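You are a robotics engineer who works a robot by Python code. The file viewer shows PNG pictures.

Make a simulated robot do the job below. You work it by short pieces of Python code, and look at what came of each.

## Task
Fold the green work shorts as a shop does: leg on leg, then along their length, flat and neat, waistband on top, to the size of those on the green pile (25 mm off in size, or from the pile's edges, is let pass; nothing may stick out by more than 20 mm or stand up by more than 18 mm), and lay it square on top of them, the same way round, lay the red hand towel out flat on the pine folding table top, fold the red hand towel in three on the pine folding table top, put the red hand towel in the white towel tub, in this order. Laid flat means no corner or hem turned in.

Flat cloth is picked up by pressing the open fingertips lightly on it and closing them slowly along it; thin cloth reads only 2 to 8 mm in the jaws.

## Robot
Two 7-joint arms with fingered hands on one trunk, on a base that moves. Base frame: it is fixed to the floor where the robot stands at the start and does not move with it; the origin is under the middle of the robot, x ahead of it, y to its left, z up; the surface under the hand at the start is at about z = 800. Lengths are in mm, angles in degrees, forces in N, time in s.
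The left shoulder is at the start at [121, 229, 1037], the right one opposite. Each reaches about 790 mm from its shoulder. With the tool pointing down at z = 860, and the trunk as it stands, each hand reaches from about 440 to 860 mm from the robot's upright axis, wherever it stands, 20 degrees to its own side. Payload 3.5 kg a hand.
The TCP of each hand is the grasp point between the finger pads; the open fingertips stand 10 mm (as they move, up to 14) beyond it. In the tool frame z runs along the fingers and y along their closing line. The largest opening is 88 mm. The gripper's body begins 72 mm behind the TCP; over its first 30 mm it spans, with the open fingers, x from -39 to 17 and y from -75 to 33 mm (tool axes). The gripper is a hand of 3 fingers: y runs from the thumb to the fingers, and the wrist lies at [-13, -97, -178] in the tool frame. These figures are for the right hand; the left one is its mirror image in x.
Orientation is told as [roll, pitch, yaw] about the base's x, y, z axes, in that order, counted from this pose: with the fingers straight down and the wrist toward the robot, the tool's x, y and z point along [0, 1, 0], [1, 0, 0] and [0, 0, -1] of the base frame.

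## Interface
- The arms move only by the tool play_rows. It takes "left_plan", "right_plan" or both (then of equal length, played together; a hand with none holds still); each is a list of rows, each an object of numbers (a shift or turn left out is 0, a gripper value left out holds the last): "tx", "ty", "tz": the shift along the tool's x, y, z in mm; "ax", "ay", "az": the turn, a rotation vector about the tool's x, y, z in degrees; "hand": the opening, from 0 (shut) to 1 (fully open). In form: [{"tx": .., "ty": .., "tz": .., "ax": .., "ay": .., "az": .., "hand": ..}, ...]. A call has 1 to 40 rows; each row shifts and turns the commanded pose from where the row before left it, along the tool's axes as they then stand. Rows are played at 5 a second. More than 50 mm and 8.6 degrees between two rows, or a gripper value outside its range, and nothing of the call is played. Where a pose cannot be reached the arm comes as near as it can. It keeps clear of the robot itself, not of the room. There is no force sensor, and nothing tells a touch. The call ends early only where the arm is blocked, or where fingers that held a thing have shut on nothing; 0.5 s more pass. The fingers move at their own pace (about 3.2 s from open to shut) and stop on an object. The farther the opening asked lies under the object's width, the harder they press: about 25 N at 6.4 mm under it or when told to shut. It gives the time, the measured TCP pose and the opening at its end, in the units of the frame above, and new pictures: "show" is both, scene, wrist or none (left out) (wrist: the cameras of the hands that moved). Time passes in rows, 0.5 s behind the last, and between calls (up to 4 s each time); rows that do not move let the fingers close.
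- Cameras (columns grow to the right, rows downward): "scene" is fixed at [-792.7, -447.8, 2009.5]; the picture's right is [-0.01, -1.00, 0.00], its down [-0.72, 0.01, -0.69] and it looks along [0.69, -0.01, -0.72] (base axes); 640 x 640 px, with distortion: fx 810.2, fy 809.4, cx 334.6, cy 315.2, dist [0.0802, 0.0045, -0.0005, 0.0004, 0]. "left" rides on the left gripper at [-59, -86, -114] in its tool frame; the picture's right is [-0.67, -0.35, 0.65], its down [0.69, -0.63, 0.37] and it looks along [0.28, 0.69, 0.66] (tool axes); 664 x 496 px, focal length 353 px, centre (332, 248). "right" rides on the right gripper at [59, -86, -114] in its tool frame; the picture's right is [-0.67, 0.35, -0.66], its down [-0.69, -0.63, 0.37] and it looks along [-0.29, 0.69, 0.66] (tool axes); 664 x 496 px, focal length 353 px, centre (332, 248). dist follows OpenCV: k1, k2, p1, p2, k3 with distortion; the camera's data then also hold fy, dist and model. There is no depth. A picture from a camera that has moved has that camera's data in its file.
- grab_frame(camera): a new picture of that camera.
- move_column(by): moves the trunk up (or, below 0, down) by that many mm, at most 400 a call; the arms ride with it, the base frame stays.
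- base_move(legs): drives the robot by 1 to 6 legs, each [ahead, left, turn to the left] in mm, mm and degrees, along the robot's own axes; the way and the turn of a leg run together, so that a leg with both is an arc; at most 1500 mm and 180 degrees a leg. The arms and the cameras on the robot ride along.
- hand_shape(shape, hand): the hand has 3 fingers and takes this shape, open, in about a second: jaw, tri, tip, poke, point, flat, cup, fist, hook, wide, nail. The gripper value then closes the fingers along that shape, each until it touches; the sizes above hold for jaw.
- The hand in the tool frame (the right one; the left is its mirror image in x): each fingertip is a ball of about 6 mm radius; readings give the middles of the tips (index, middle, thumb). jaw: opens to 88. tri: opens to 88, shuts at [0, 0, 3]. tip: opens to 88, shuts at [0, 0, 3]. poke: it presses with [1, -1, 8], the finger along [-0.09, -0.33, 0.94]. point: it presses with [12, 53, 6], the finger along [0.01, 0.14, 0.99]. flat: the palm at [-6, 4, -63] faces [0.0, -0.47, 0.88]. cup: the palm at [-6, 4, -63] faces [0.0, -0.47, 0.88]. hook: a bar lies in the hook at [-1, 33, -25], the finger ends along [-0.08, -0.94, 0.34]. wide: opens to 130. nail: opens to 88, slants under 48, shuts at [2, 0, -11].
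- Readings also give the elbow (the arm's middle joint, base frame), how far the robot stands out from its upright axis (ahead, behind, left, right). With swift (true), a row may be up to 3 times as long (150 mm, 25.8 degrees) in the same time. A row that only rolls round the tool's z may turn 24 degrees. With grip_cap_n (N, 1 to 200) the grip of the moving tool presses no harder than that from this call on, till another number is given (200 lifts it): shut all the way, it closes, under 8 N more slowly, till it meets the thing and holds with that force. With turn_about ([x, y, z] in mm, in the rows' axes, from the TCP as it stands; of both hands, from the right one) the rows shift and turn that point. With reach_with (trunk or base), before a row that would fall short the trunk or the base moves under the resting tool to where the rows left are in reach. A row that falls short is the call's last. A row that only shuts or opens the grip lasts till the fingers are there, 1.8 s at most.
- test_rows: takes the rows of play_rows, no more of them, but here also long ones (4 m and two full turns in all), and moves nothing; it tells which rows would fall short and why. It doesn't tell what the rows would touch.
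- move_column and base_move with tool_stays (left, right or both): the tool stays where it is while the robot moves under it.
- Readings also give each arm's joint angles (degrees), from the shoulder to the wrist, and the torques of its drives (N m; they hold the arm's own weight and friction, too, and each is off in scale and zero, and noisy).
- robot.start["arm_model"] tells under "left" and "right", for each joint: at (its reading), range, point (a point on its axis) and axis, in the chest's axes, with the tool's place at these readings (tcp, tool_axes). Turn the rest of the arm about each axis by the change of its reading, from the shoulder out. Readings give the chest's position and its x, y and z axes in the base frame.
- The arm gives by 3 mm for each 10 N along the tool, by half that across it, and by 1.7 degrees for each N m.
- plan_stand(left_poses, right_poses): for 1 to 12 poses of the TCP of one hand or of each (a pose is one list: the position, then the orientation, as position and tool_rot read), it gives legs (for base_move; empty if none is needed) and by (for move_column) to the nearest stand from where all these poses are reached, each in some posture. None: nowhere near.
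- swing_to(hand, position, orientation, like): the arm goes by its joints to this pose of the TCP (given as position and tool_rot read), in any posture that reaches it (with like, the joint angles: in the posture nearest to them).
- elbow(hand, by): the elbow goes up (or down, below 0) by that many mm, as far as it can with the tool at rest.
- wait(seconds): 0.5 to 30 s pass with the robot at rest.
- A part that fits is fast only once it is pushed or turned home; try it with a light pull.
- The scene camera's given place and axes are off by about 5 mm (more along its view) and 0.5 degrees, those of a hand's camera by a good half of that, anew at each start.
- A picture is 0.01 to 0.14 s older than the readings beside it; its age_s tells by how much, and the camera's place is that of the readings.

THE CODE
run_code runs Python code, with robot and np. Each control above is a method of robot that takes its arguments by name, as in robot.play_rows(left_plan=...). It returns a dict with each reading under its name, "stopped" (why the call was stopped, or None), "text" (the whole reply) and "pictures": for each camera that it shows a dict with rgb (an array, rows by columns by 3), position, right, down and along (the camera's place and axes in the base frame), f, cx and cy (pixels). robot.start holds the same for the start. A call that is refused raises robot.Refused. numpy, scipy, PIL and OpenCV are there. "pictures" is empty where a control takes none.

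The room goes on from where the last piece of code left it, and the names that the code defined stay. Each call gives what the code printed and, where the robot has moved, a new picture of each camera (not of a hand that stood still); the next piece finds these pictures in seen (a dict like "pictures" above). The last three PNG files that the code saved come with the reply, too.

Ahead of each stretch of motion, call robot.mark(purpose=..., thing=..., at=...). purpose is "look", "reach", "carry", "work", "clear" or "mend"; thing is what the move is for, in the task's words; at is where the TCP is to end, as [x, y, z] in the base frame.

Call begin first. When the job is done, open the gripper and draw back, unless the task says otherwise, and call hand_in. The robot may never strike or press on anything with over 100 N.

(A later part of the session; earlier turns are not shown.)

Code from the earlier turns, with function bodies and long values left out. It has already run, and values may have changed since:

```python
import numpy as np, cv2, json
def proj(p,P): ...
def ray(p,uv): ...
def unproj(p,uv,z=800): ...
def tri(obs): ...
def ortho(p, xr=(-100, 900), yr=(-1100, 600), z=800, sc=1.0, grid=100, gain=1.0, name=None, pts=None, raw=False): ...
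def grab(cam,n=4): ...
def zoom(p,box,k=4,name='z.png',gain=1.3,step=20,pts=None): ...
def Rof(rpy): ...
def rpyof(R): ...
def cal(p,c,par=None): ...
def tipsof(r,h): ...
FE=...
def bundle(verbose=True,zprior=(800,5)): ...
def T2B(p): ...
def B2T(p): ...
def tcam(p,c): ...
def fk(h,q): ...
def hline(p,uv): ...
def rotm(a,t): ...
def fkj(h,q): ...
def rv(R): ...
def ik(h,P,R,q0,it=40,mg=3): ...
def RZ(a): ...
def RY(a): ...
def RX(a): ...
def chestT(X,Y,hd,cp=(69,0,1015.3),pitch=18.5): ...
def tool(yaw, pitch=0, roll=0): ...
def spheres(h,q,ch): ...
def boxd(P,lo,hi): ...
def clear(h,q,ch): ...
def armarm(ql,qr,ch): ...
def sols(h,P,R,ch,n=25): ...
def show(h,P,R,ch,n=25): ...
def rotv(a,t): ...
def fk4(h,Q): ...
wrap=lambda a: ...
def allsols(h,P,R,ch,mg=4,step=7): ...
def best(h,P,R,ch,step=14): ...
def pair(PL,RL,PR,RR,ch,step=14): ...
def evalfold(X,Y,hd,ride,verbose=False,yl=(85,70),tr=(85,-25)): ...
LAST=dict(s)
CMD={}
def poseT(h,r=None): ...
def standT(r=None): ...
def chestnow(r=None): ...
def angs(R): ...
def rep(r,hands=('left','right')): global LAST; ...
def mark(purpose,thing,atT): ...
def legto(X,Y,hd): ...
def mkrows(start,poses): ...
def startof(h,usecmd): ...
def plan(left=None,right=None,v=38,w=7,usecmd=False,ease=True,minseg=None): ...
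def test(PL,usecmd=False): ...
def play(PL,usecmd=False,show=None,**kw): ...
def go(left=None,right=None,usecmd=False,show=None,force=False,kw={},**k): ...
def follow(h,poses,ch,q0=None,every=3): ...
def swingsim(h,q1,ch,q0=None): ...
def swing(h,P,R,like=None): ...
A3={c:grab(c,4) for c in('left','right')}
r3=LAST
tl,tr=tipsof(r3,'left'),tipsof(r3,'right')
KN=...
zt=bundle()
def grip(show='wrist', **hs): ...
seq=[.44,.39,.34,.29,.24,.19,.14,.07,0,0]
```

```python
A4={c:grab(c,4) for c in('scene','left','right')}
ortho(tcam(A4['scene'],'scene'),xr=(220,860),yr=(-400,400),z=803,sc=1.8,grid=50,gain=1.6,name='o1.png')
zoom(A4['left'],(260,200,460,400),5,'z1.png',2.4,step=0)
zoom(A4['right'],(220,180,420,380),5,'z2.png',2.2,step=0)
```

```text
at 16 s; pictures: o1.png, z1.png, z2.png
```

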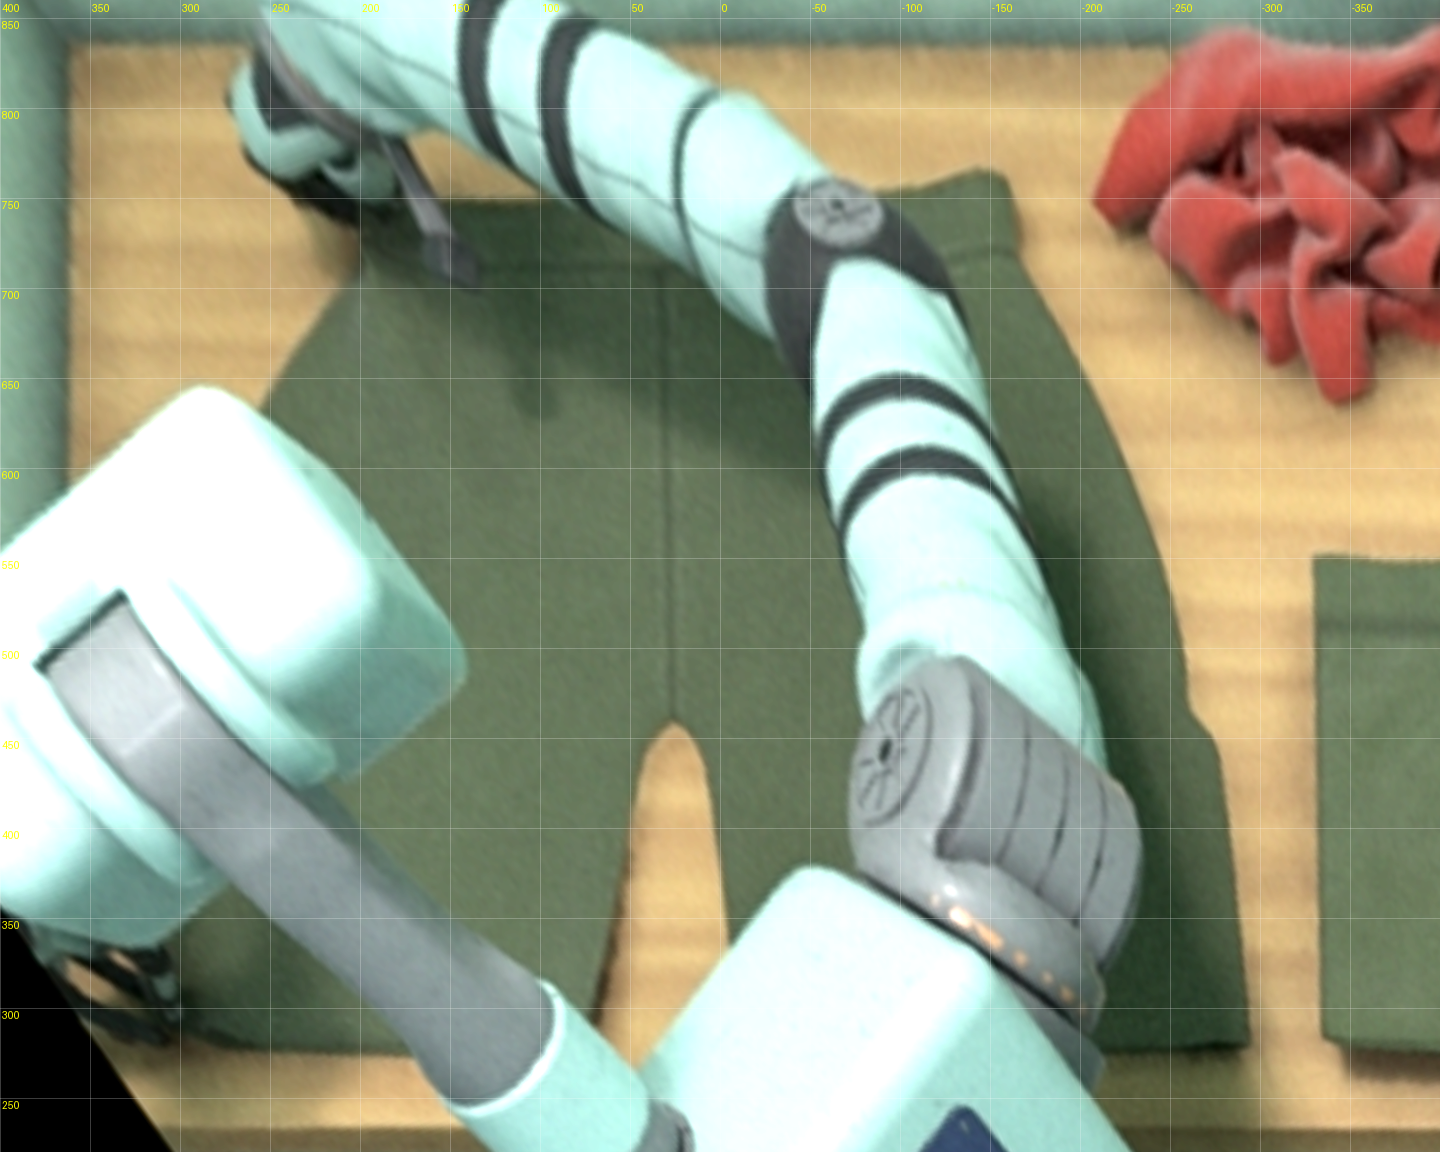

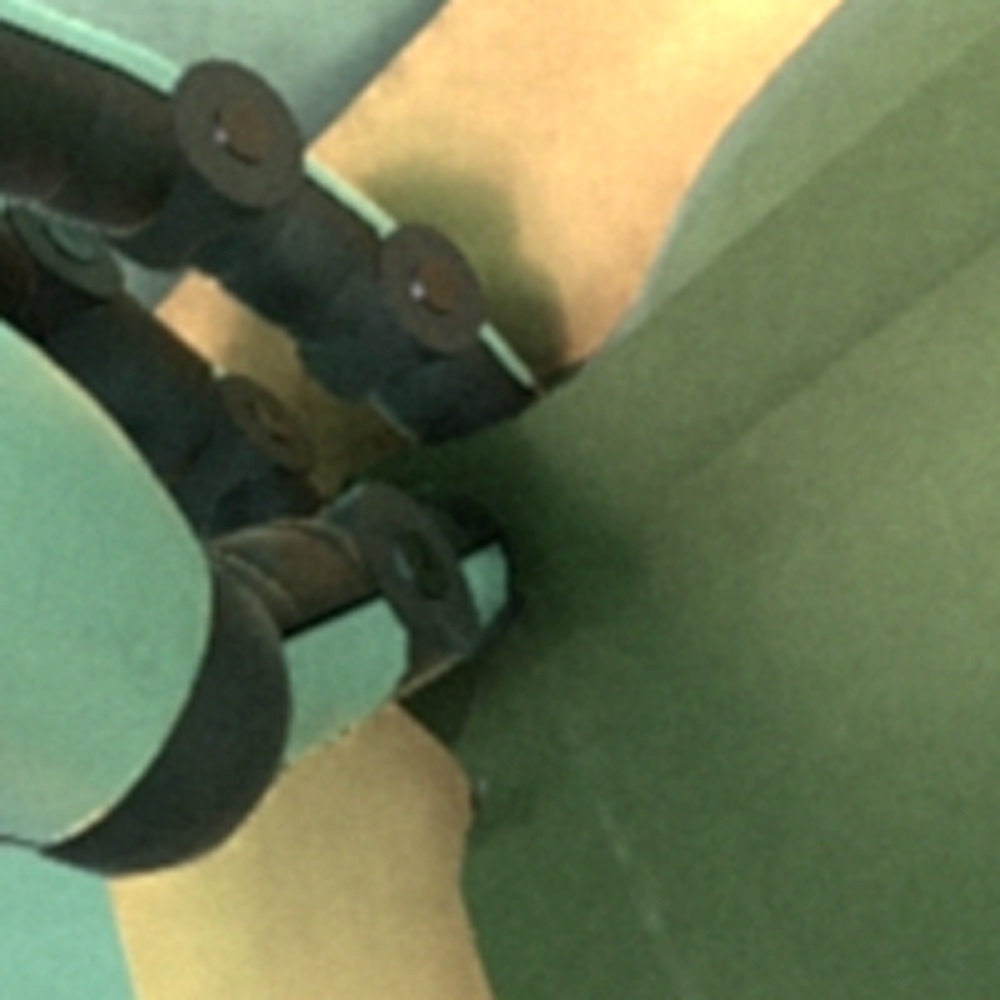

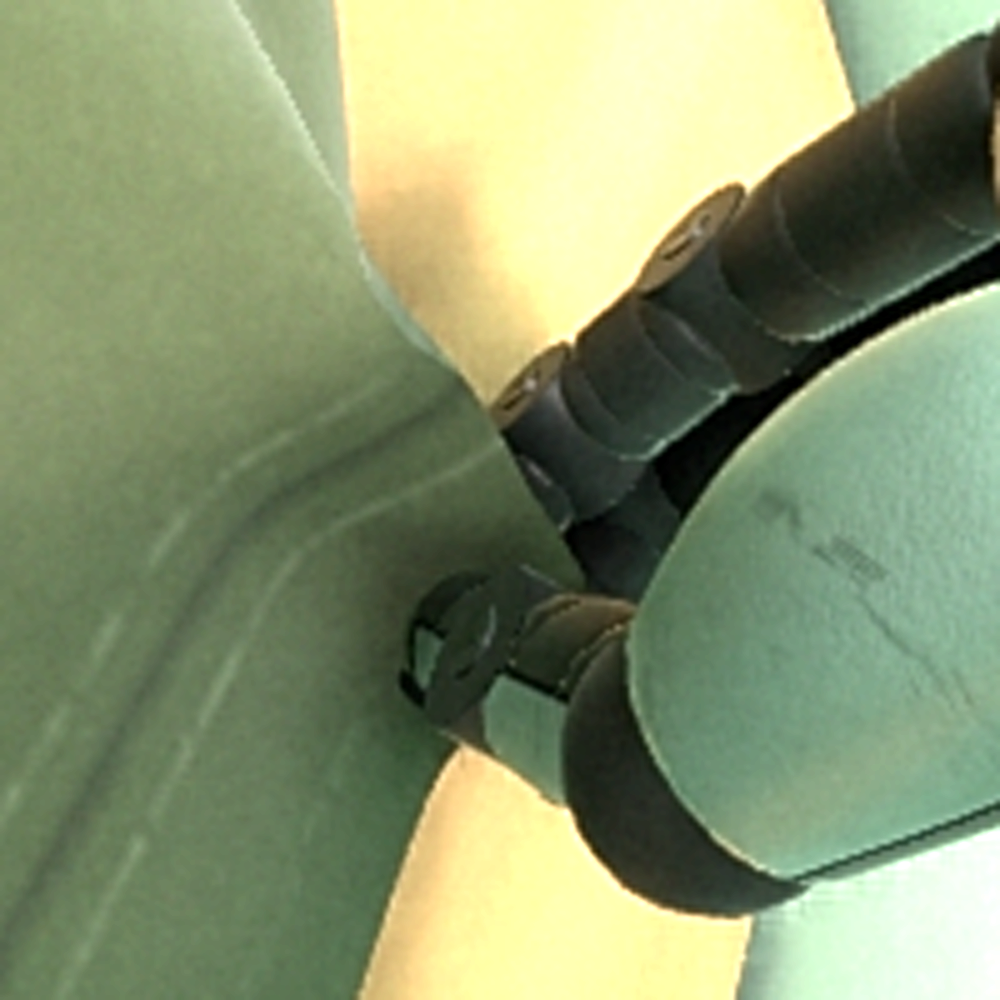

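```python
c1=chestnow()
for ride in(230,260):
  c2=(c1[0]+[0,-ride,0],c1[1])
  for y in(45,55):
    print(ride,y,pair([290,-240,818],tool(y),[733,-112,818],tool(87,20,-20),c2)[0])
    for q in allsols('left',[290,-240,818],tool(y),c2,step=7):
        if q[5]<0: print('  ',q.round(),spheres('left',q,c2)[0][3].round(),np.round(clear('left',q,c2)))
PL=plan(left=[([293,262,905],tool(84)),([300,175,1010],tool(68))],right=[([734,167,847],tool(87,10,-24)),([733,150,884],tool(87,20,-22))],v=22,usecmd=True)
follow('left',PL['left'],c1);follow('right',PL['right'],c1);test(PL,True)
```

```text
230 45 17.125609210738872
   [ 109.    7.  -77.  112.  103. -134.  165.] [ 108.  -32. 1007.] [350.  62.  17.]
   [ 120.    9.  -84.  112.  101. -117.  161.] [ 110.  -40. 1063.] [358.  62.  17.]
   [ 131.   10.  -91.  112.  100. -102.  159.] [ 109.  -59. 1114.] [377.  62.  17.]
   [141.   9. -98. 112. 100. -88. 156.] [ 104.  -90. 1160.] [408.  62.  17.]
   [ 152.    7. -105.  112.  101.  -73.  154.] [  96. -132. 1198.] [450.  62. -10.]
   [ 164.    2. -112.  111.  102.  -57.  150.] [  85. -186. 1227.] [470.  62. -55.]
230 55 14.348597984088258
   [143.   6. -98. 108. 108. -92. 164.] [ 110. -106. 1161.] [424.  62.  14.]
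   [ 154.    4. -105.  108.  109.  -76.  159.] [ 101. -149. 1198.] [467.  62. -11.]
   [ 166.   -0. -112.  108.  113.  -60.  153.] [  87. -204. 1224.] [468.  62. -55.]
260 45 39.68235697312022
   [  98.    9.  -70.  113.  103. -147.  164.] [ 87. -45. 952.] [363.  62.  40.]
   [ 108.   12.  -77.  114.  100. -131.  160.] [  92.  -39. 1006.] [357.  62.  40.]
   [ 118.   14.  -84.  114.   98. -116.  157.] [  94.  -45. 1058.] [363.  62.  40.]
   [ 127.   15.  -91.  114.   97. -103.  155.] [  95.  -61. 1105.] [379.  62.  40.]
   [137.  14. -98. 114.  97. -90. 154.] [  94.  -87. 1149.] [405.  62.  40.]
   [ 147.   12. -105.  113.   97.  -76.  152.] [  90. -123. 1187.] [441.  62.  10.]
   [ 157.    8. -112.  113.   98.  -62.  150.] [  85. -169. 1218.] [470.  62. -20.]
260 55 36.90511732438256
   [ 129.   12.  -91.  110.  105. -108.  166.] [ 104.  -76. 1107.] [394.  62.  37.]
   [138.  11. -98. 110. 105. -94. 162.] [ 101. -103. 1150.] [421.  62.  37.]
   [ 148.    9. -105.  110.  105.  -80.  159.] [  97. -140. 1187.] [458.  62.   3.]
   [ 159.    5. -112.  110.  107.  -65.  155.] [  89. -187. 1217.] [468.  62. -27.]
0 [290. 298. 819.] [ 117.   35.  -95.   90.  103. -109.  155.] 0 [  16.  286. 1078.] [ 32.  62. 104.]
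3 [292. 277. 876.] [ 123.   37.  -92.   93.  110. -112.  153.] 0 [  10.  280. 1113.] [ 38. 120. 105.]
6 [294. 247. 930.] [ 129.   38.  -89.   96.  116. -115.  150.] 0 [   5.  269. 1145.] [ 49. 174. 107.]
9 [297. 207. 979.] [ 134.   37.  -85.   97.  122. -117.  146.] 0 [   4.  254. 1173.] [ 64. 223.  98.]
12 [ 300.  175. 1010.] [ 138.   36.  -82.   97.  125. -118.  143.] 0 [   7.  240. 1190.] [ 78. 254.  84.]
0 [736. 180. 813.] [ 80.  57. -47.  53.  87. -53. -17.] 0 [ 508. -166.  966.] [107.  52. 174.]
3 [734. 171. 836.] [ 78.  61. -45.  59.  88. -52. -16.] 0 [ 515. -187.  971.] [108.  73. 182.]
6 [734. 163. 856.] [ 76.  65. -43.  63.  90. -49. -15.] 0 [ 519. -208.  974.] [108.  90. 189.]
9 [733. 155. 874.] [ 73.  68. -40.  67.  92. -46. -16.] 0 [ 521. -227.  976.] [108. 101. 195.]
12 [733. 150. 884.] [ 71.  70. -38.  69.  94. -43. -17.] 0 [ 521. -239.  976.] [107. 106. 199.]
test: ['every row is in reach']
at 16 s; pictures: scene
```

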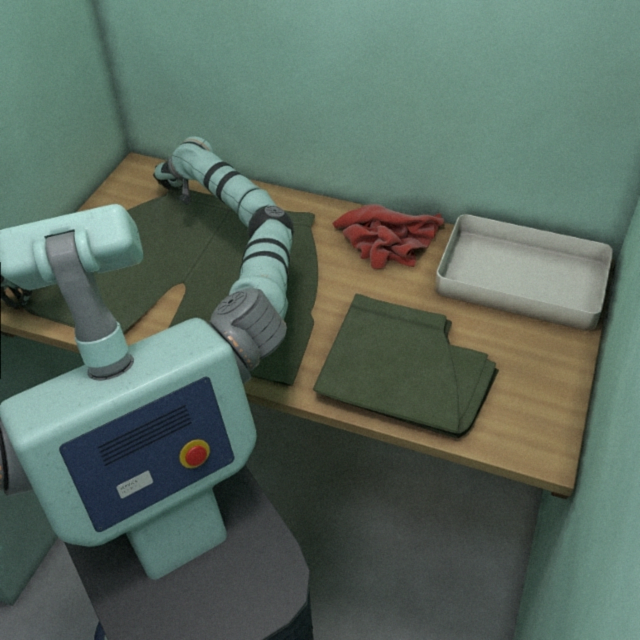

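```python
mark('work','green work shorts',[300,170,1010])
r=go(left=[([293,262,905],tool(84)),([300,170,1010],tool(66))],right=[([734,169,845],tool(87,10,-24)),([733,154,878],tool(87,20,-22))],v=22,usecmd=True,show='both')
```

```text
test: ['every row is in reach']
t 18.5 stopped: None stand [ -42.7 -209.    52.6] chest z 1014.7 out [790.0, 260.0, 300.0, 540.0]
  left [ 300.3  169.3 1009.7] ypr [65.9 -0.   0.3] w 2.9 elb [   3.  237. 1194.] q [139, 37, -82, 98, 126, -117, 142] tipz [4.2, 0.8, 0.2]
  right [732.6 153.6 877.9] ypr [ 87.3  20.2 -21.9] w 3.2 elb [ 522. -242.  977.] q [72, 70, -39, 70, 94, -42, -16] tipz [2.6, 2.2, 0.7]
  >> ["left joints allow a turn about the tool's z of: [140.0, -50.0]", "right joints allow a turn about the tool's z of: [10.0, -50.0]"]
   err left [ 0.3 -0.7 -0.3]
   err right [-0.4 -0.4 -0.1]
at 19 s; pictures: scene, right, left
```

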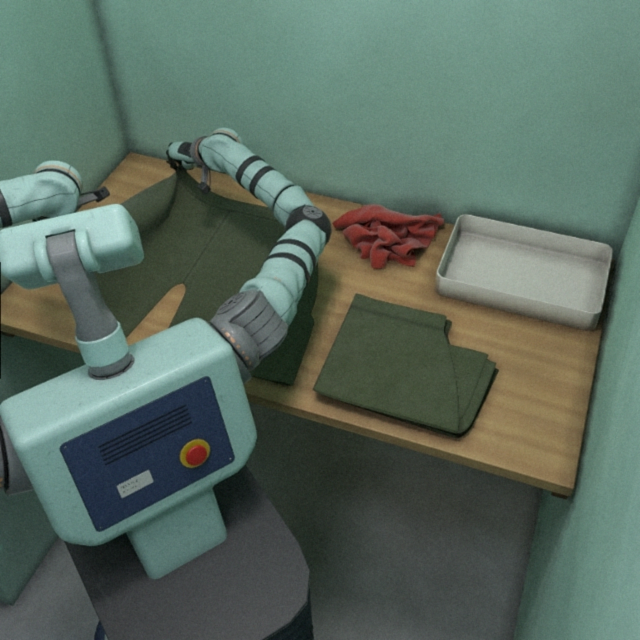

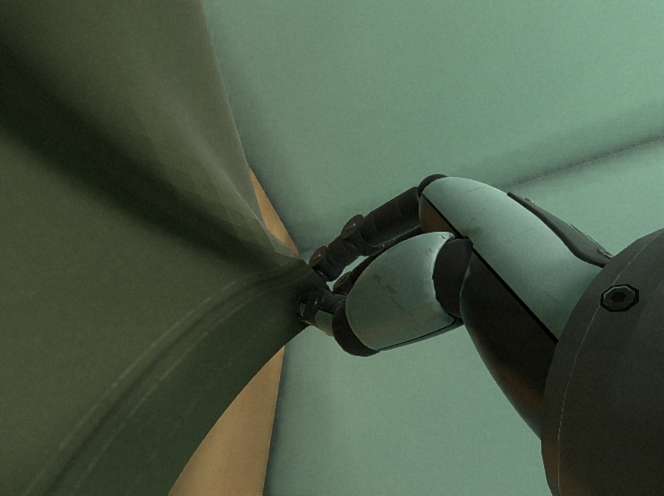

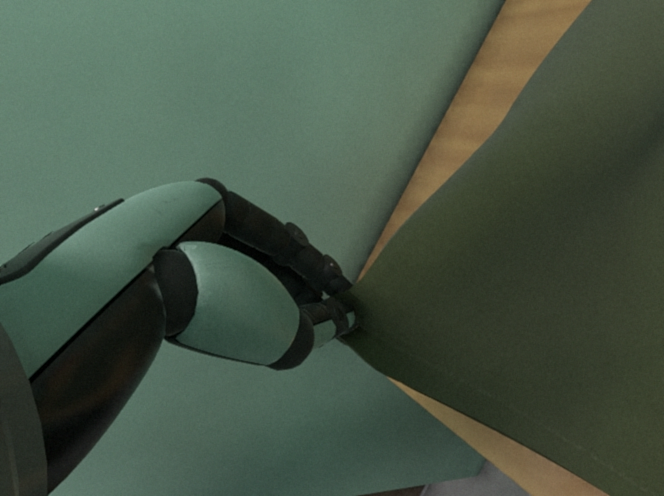

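```python
x,y,a=standT()
mark('work','green work shorts',[300,-75,1010])
r=rep(robot.base_move(legs=[legto(x,y-245,a)]));CMD.clear()
```

```text
t 21.4 stopped: None stand [ -41.  -454.7   52.8] chest z 1014.6 out [790.0, 240.0, 300.0, 540.0]
  left [ 296.6  -72.8 1009.3] ypr [66.4 -0.1  0.3] w 2.9 elb [-1.000e+00 -7.000e+00  1.194e+03] q [139, 37, -82, 98, 126, -117, 142] tipz [4.2, 0.8, 0.2]
  right [728.9 -86.9 877.6] ypr [ 87.6  20.1 -21.8] w 3.2 elb [ 520. -484.  977.] q [72, 70, -39, 70, 94, -42, -16] tipz [2.6, 2.2, 0.7]
at 22 s; pictures: scene, right, left
```

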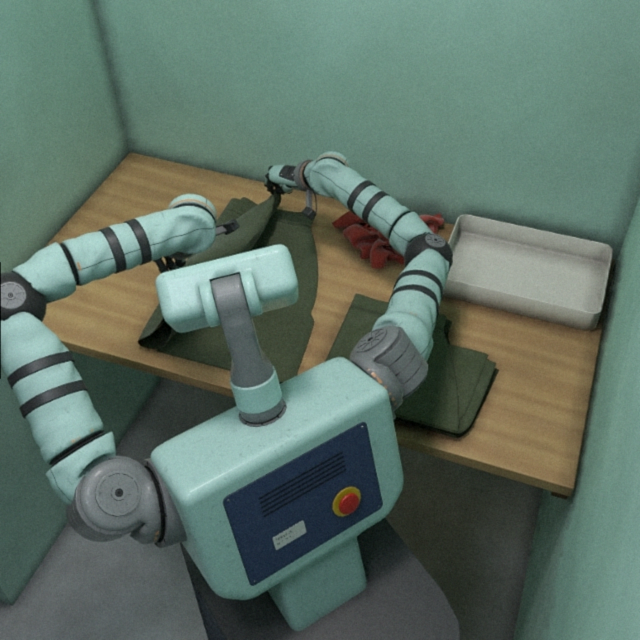

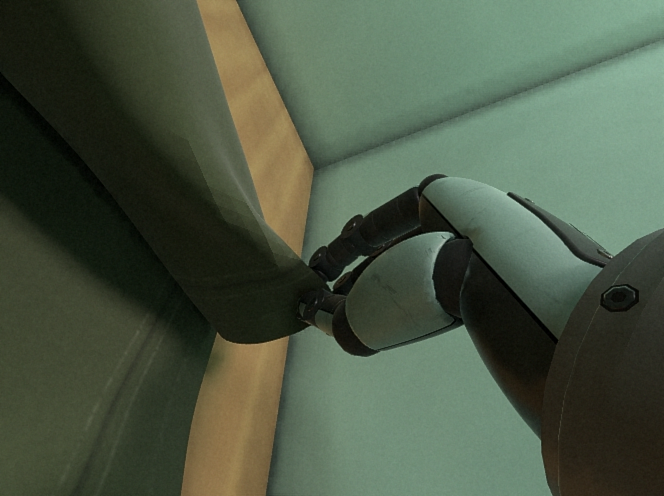

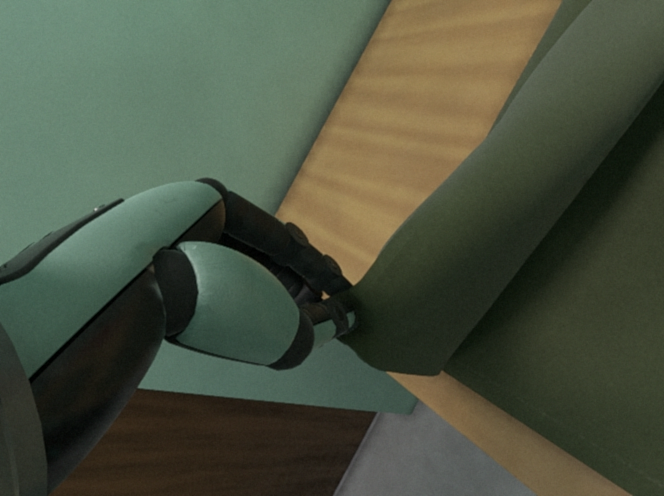

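```python
A5={c:grab(c,4) for c in('scene','left','right')}
ortho(tcam(A5['scene'],'scene'),xr=(220,860),yr=(-400,200),z=803,sc=2,grid=50,gain=1.7,name='o1.png')
zoom(A5['scene'],(120,140,360,400),5,'z1.png',1.8,step=0)
```

```text
at 22 s; pictures: o1.png, z1.png
```

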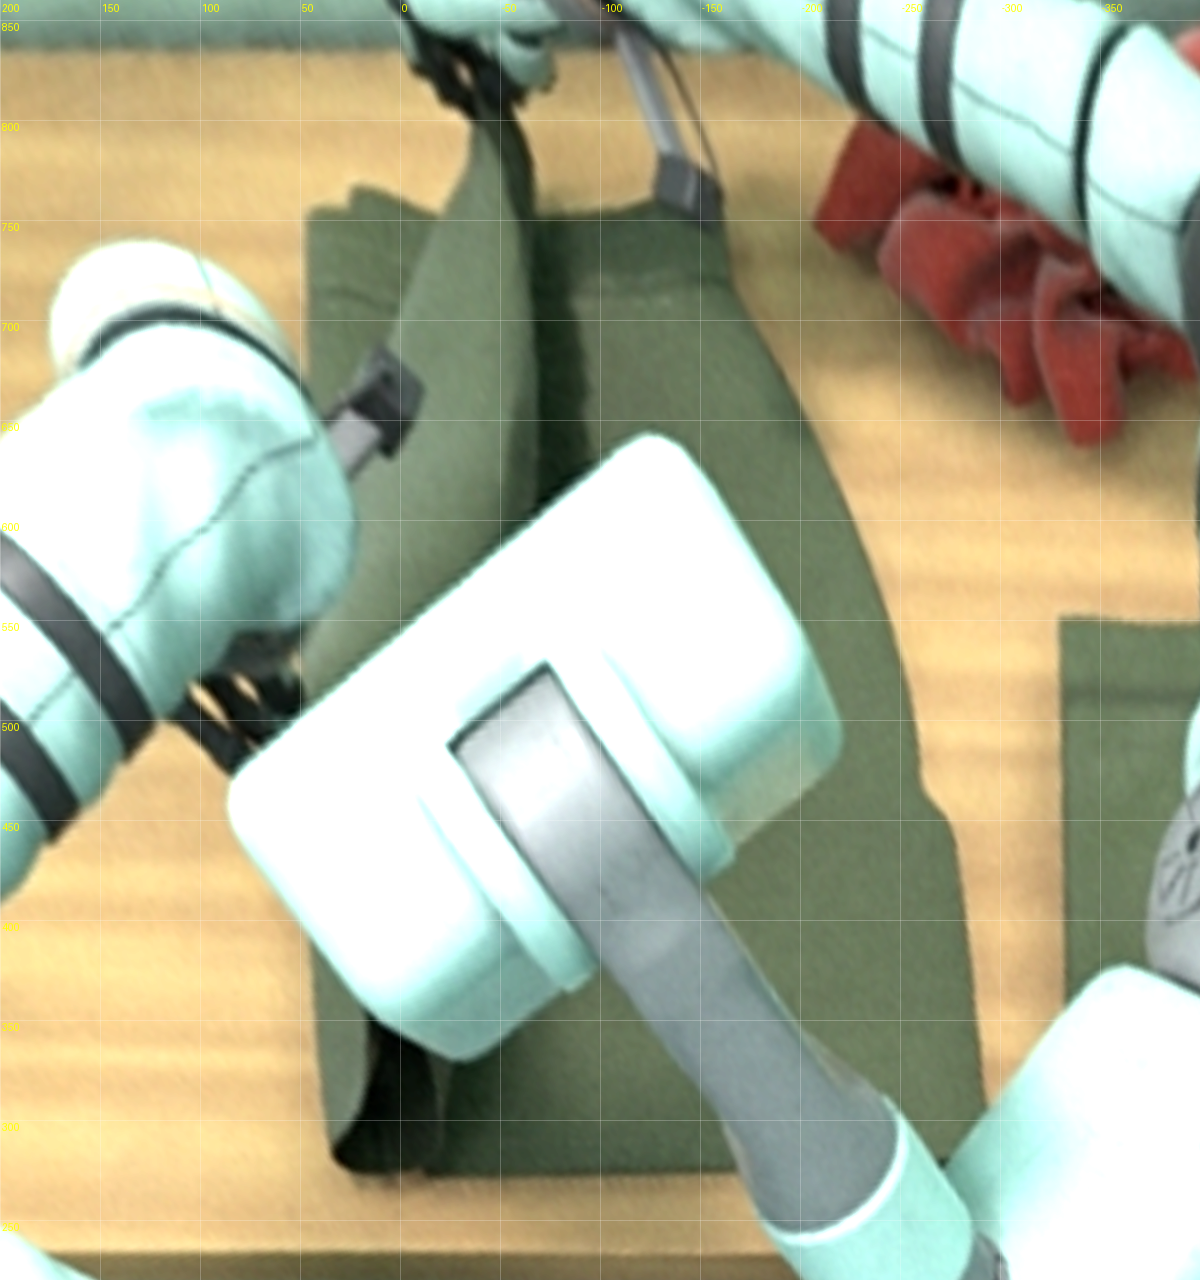

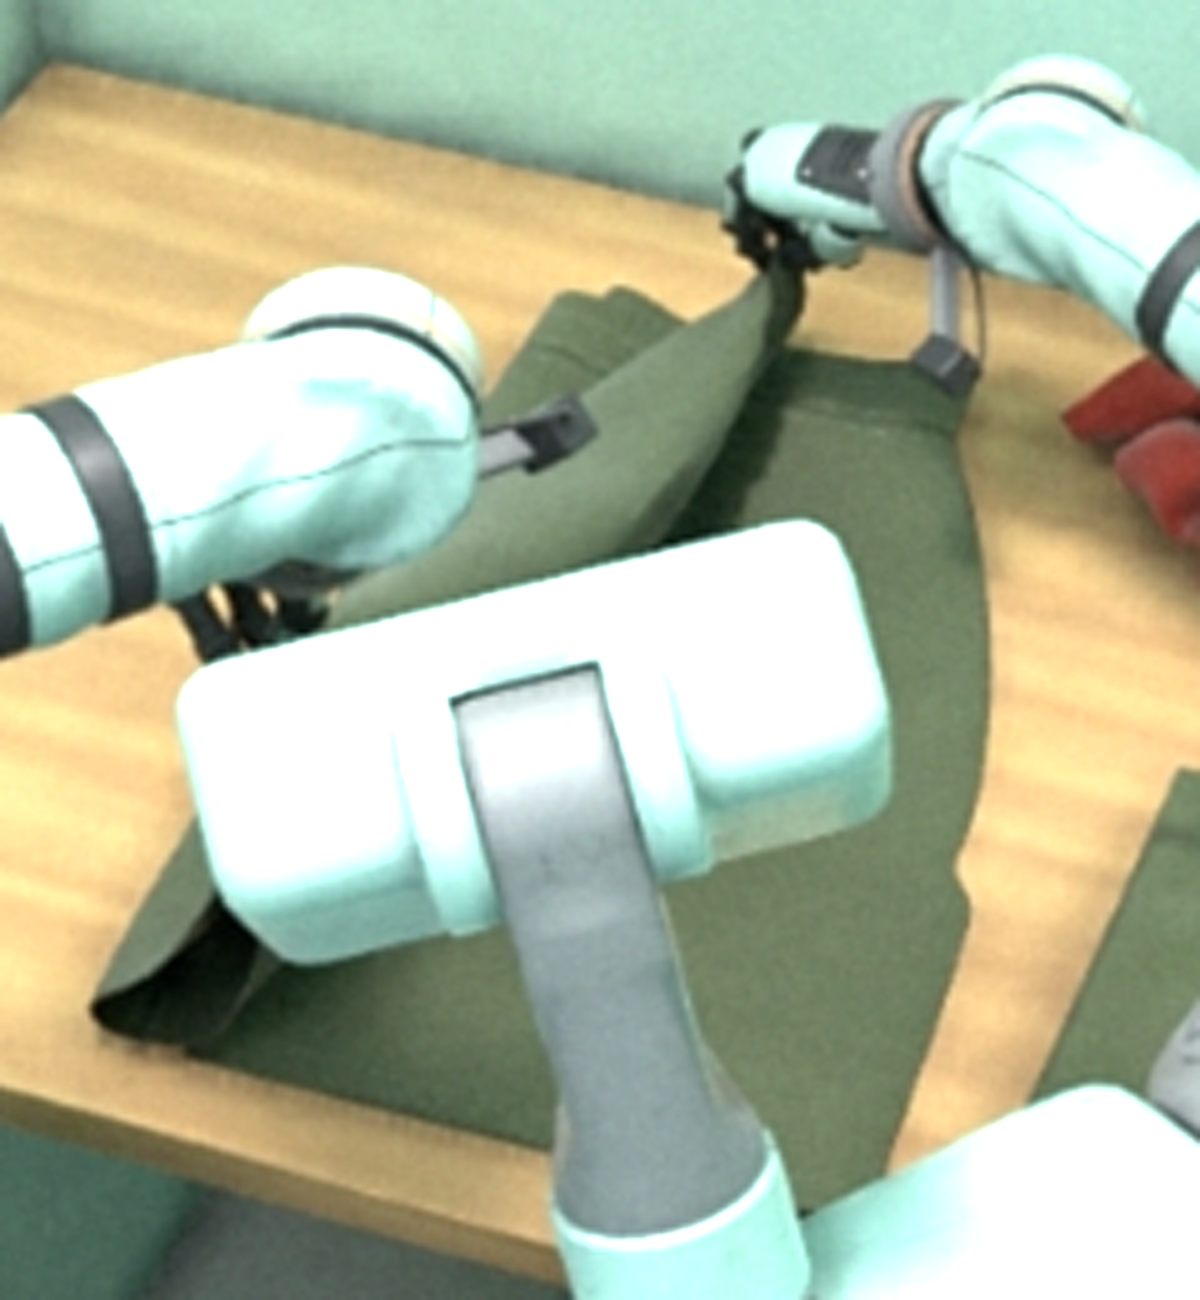

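```python
zoom(A5['left'],(300,0,664,496),2.6 and 3,'z1.png',2.0,step=40)
zoom(A5['right'],(0,0,400,496),3,'z2.png',2.0,step=40)
lT=tcam(A5['left'],'left');rT=tcam(A5['right'],'right');sT=tcam(A5['scene'],'scene')
PLn,PRn=poseT('left')[0],poseT('right')[0]
d=ray(lT,(492,135))
for t in range(150,420,30):
    X=lT['position']+d*t;print(t,X.round(),np.linalg.norm(X-PLn).round(),np.linalg.norm(X-PRn).round(),proj(rT,X).round(),proj(sT,X).round())
```

```text
150 [ 385.  -98. 1011.] 92.0 369.0 [nan nan] [209. 244.]
180 [398. -83. 989.] 104.0 349.0 [nan nan] [206. 247.]
210 [411. -68. 967.] 122.0 330.0 [nan nan] [203. 249.]
240 [425. -52. 945.] 145.0 314.0 [-12177. -50536.] [200. 252.]
270 [438. -37. 923.] 170.0 299.0 [ -671. -2896.] [198. 254.]
300 [451. -22. 900.] 196.0 286.0 [ -291. -1324.] [195. 256.]
330 [464.  -7. 878.] 223.0 276.0 [-159. -777.] [193. 258.]
360 [478.   9. 856.] 251.0 270.0 [ -92. -499.] [190. 260.]
390 [491.  24. 834.] 279.0 266.0 [ -51. -331.] [188. 262.]
at 22 s; pictures: z1.png, z2.png
```

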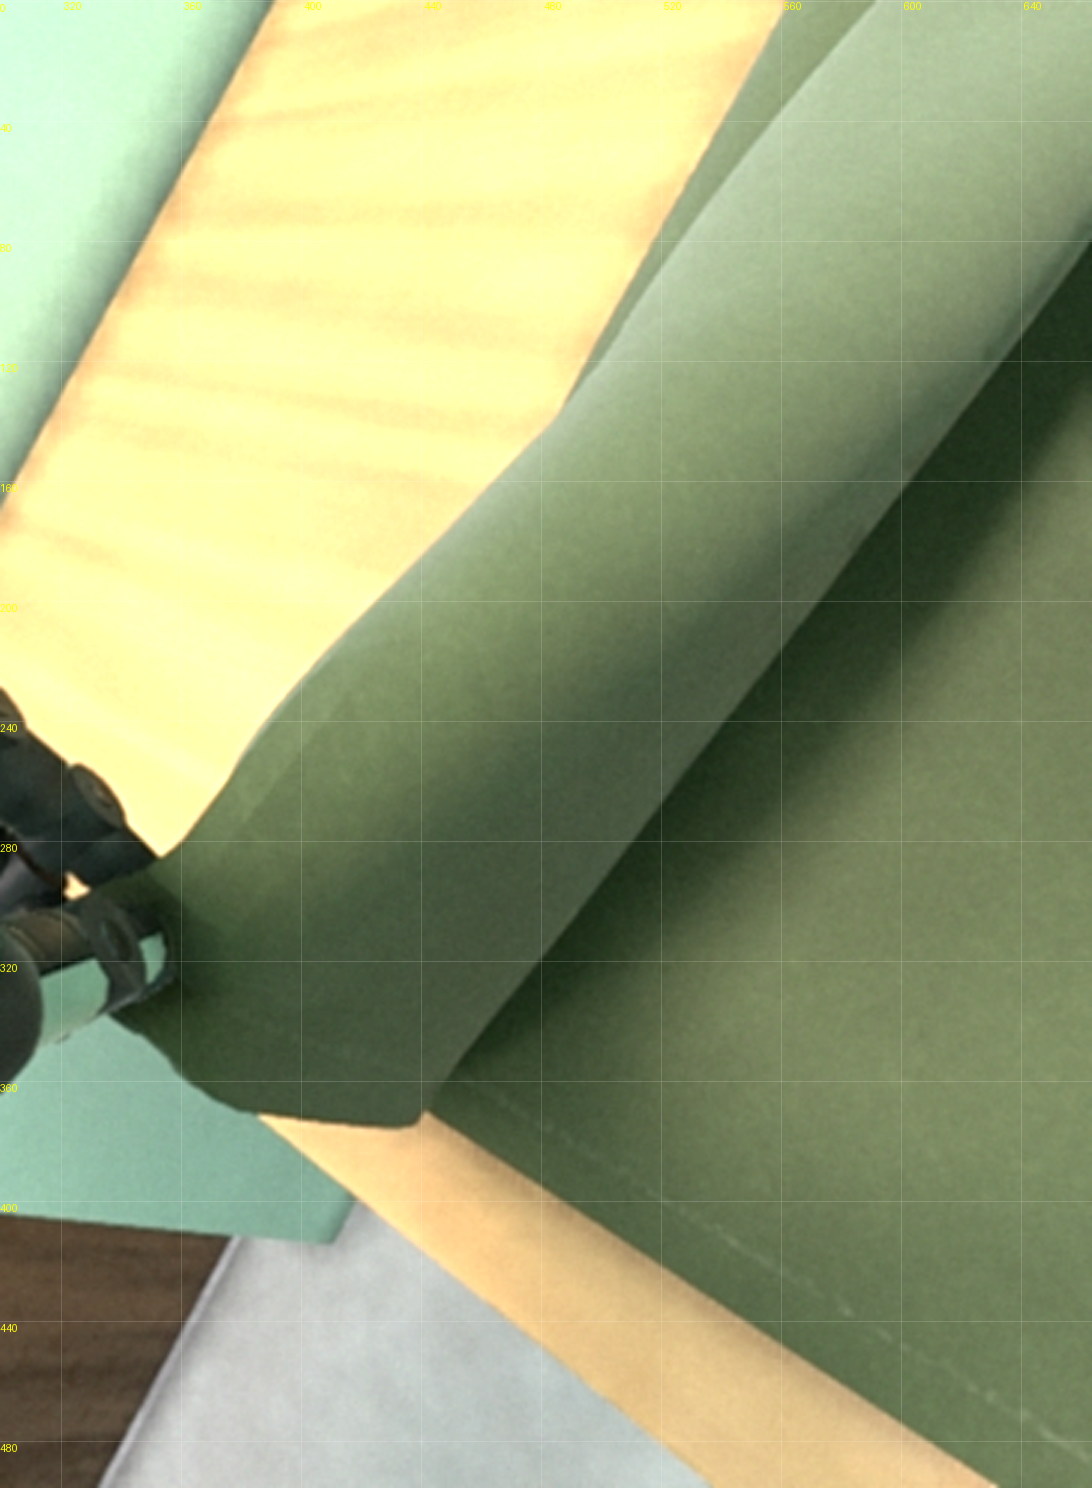

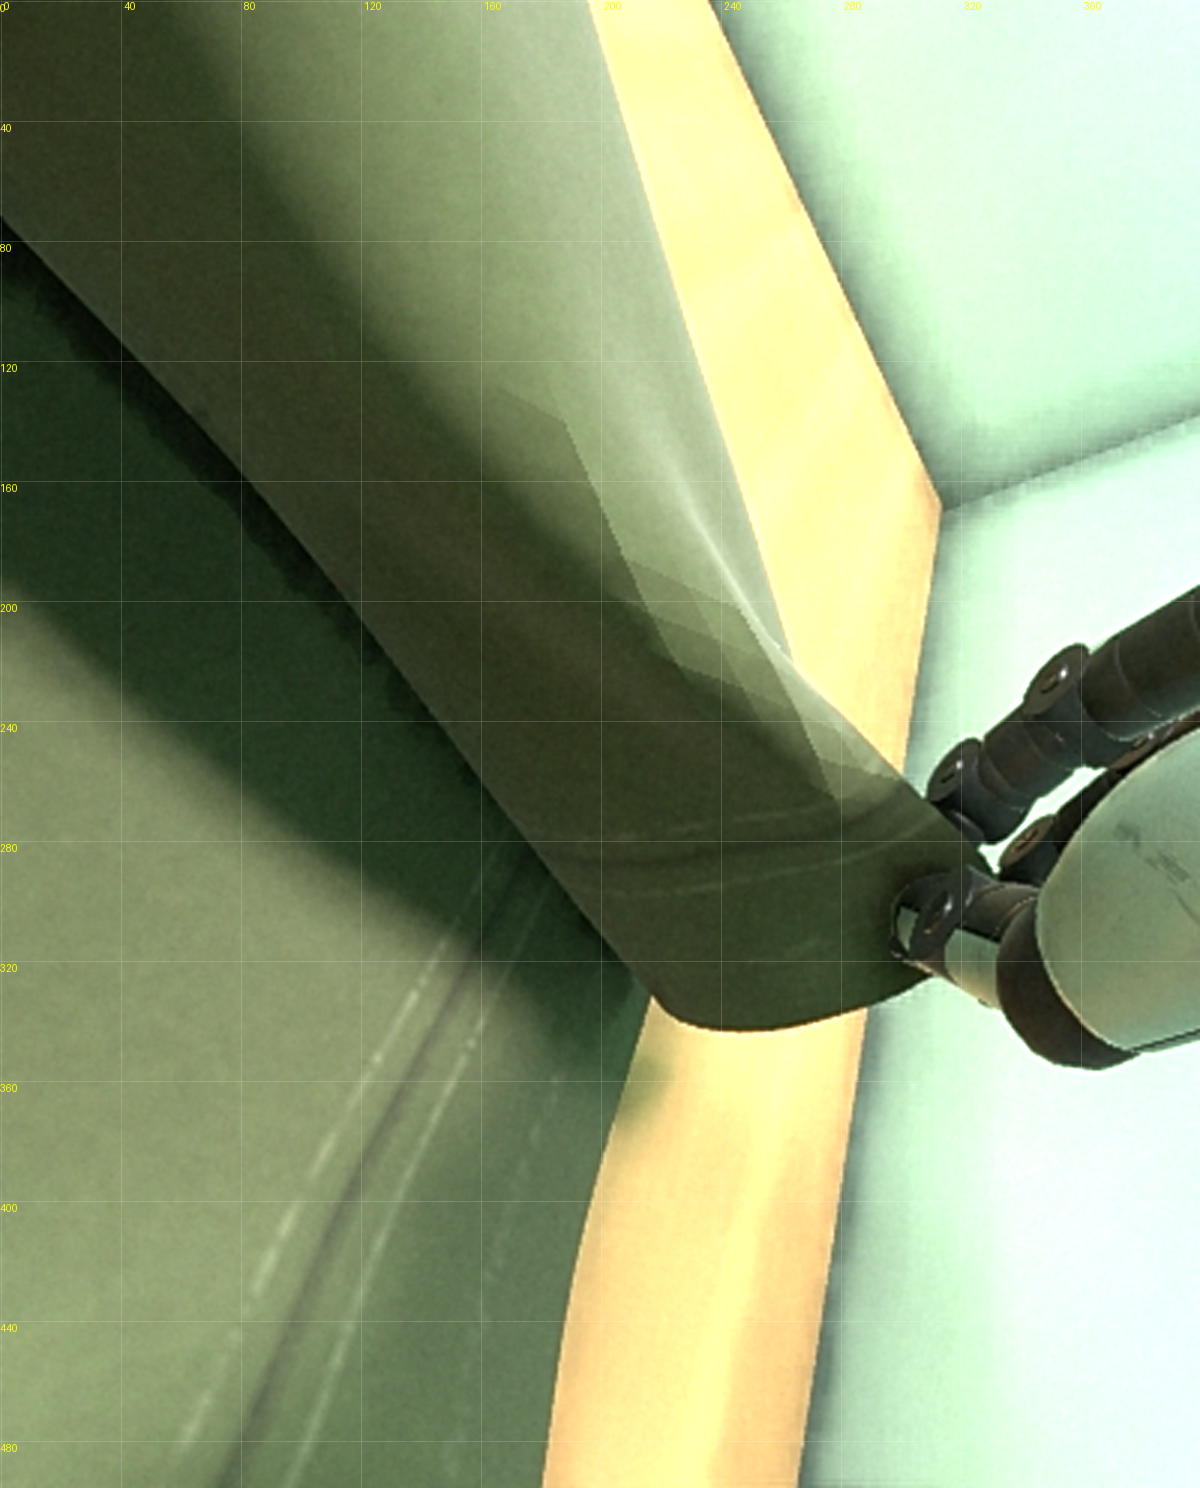

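```python
mark('work','green work shorts',[303,-25,1063])
r=go(left=[([303,-25,1063],tool(62))],right=[([728,-52,912],tool(87,22,-22))],v=20,show='both')
```

```text
test: ['every row is in reach']
t 23.7 stopped: None stand [ -40.9 -454.6   52.8] chest z 1014.6 out [810.0, 240.0, 310.0, 520.0]
  left [ 303.  -25. 1063.] ypr [62. -0.  0.] w 2.2 elb [ -18.    5. 1193.] q [137, 40, -77, 89, 124, -118, 126] tipz [4.2, 2.0, 0.2]
  right [728.1 -52.6 912.1] ypr [ 86.8  22.  -21.9] w 3.2 elb [ 518. -451.  987.] q [79, 66, -40, 64, 91, -45, -14] tipz [2.6, 2.2, 0.7]
  >> ["left joints allow a turn about the tool's z of: [130.0, -50.0]", "right joints allow a turn about the tool's z of: [140.0, -40.0]"]
   err left [ 0. -0.  0.]
   err right [ 0.1 -0.6  0.1]
at 24 s; pictures: scene, right, left
```

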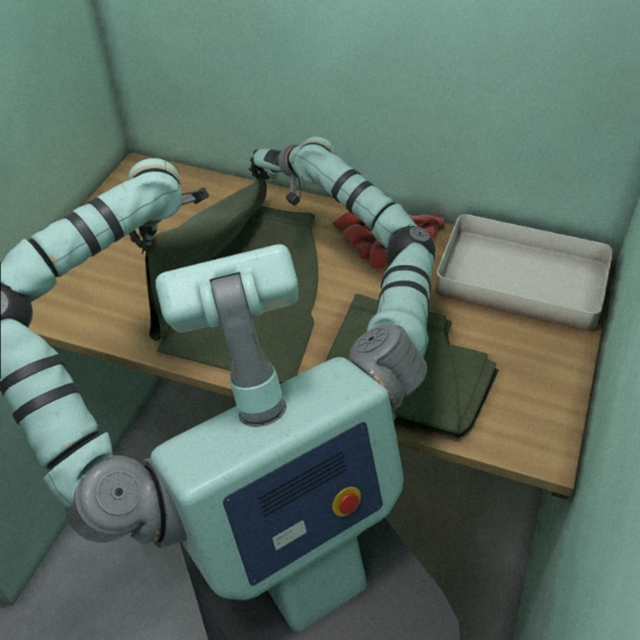

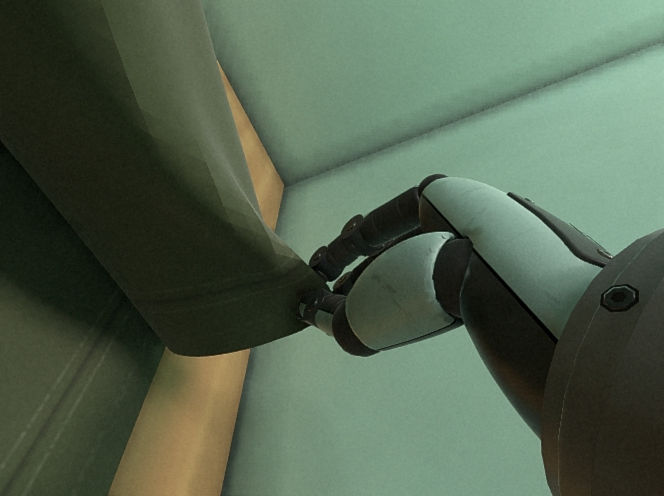

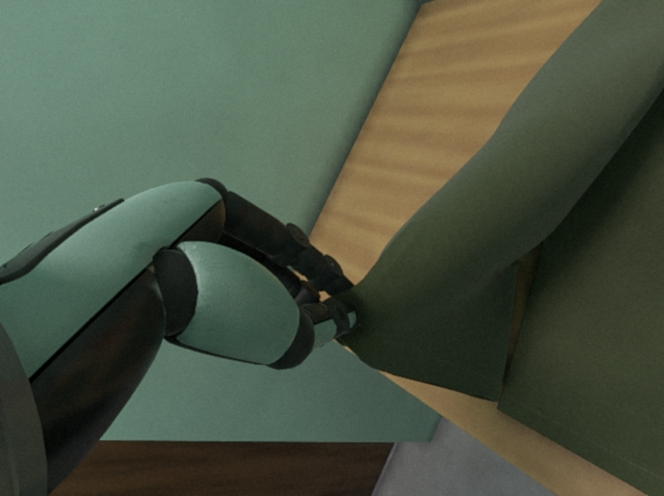

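```python
A6={c:grab(c,4) for c in('scene','left')}
zoom(A6['scene'],(120,200,240,380),7,'z1.png',2.4,step=10)
zoom(A6['left'],(420,200,600,440),5,'z2.png',2.8,step=20)
lT=tcam(A6['left'],'left');sT=tcam(A6['scene'],'scene')
print(unproj(lT,(497,407),803),unproj(sT,(159,351),803))
```

```text
[272.11164236 -13.8961775  803.        ] [272.41504185 -18.32365209 803.        ]
at 24 s; pictures: z1.png, z2.png
```

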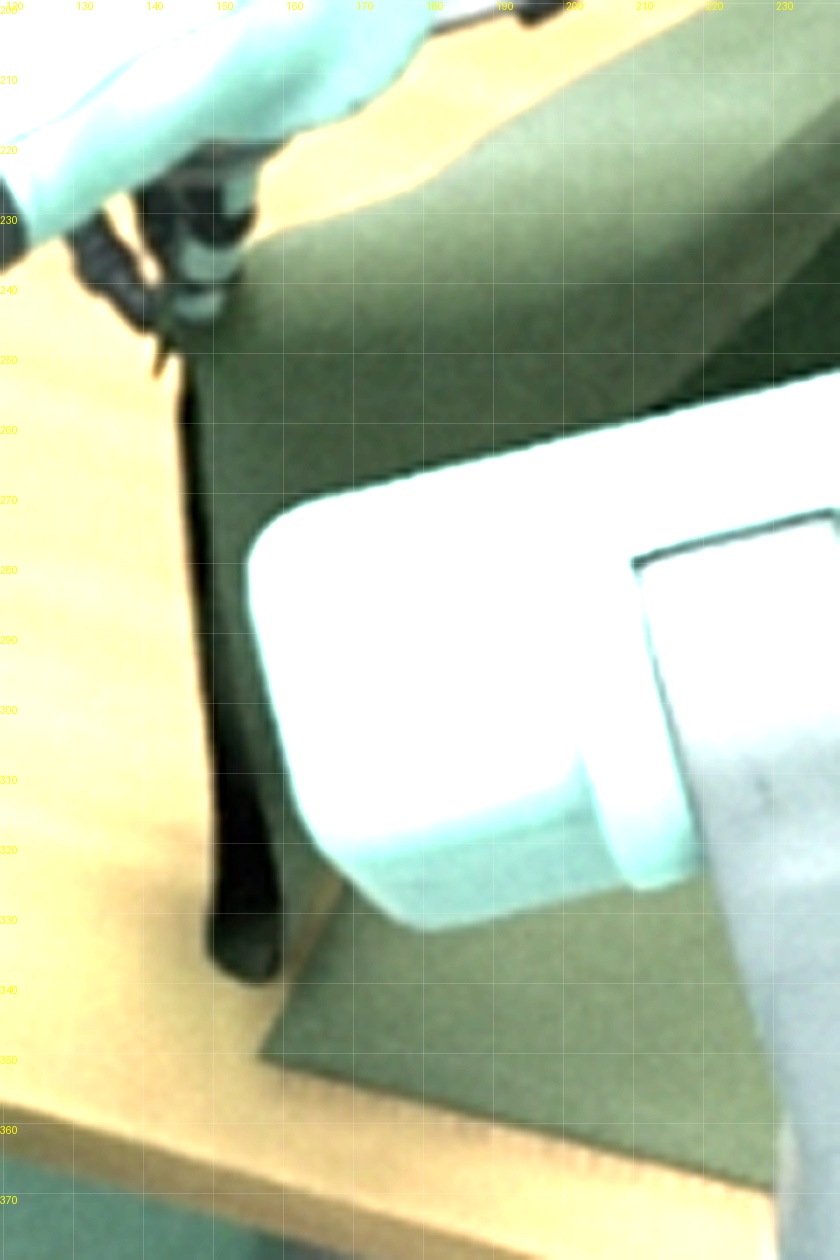

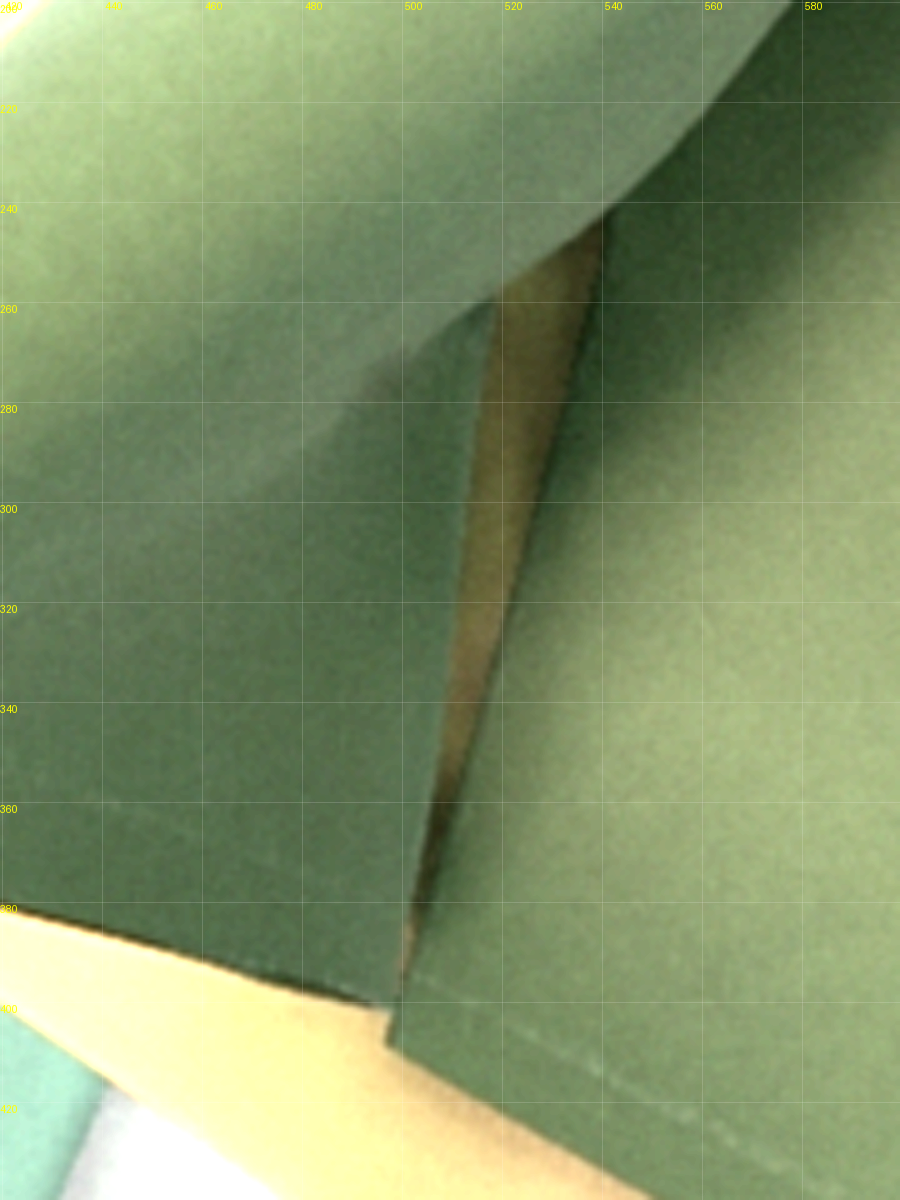

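```python
mark('work','green work shorts',[290,-238,835])
r=go(left=[([300,-85,1032],tool(60)),([296,-165,960],tool(55)),([292,-220,882],tool(51)),([290,-238,835],tool(50))],
     right=[([730,-66,898],tool(87,22,-22)),([732,-84,872],tool(87,22,-21)),([734,-97,845],tool(87,22,-20)),([735,-102,828],tool(87,22,-20))],v=22,show='both')
```

```text
test: ['every row is in reach']
t 27.9 stopped: None stand [ -40.9 -454.6   52.8] chest z 1014.0 out [780.0, 240.0, 300.0, 540.0]
  left [ 290.3 -238.3  834.9] ypr [50.3  0.2  0.1] w 1.8 elb [  98.  -68. 1123.] q [132, 12, -89, 112, 106, -107, 162] tipz [3.6, 1.6, -0.4]
  right [ 735.4 -102.6  828.4] ypr [ 87.5  22.1 -20.4] w 2.9 elb [ 516. -496.  949.] q [64, 69, -36, 69, 97, -36, -26] tipz [3.4, 2.2, 0.6]
  >> ["left joints allow a turn about the tool's z of: [180.0, 0.0]", "right joints allow a turn about the tool's z of: [0.0, -50.0]"]
   err left [ 0.3 -0.3 -0.1]
   err right [ 0.4 -0.6  0.4]
at 28 s; pictures: scene, right, left
```

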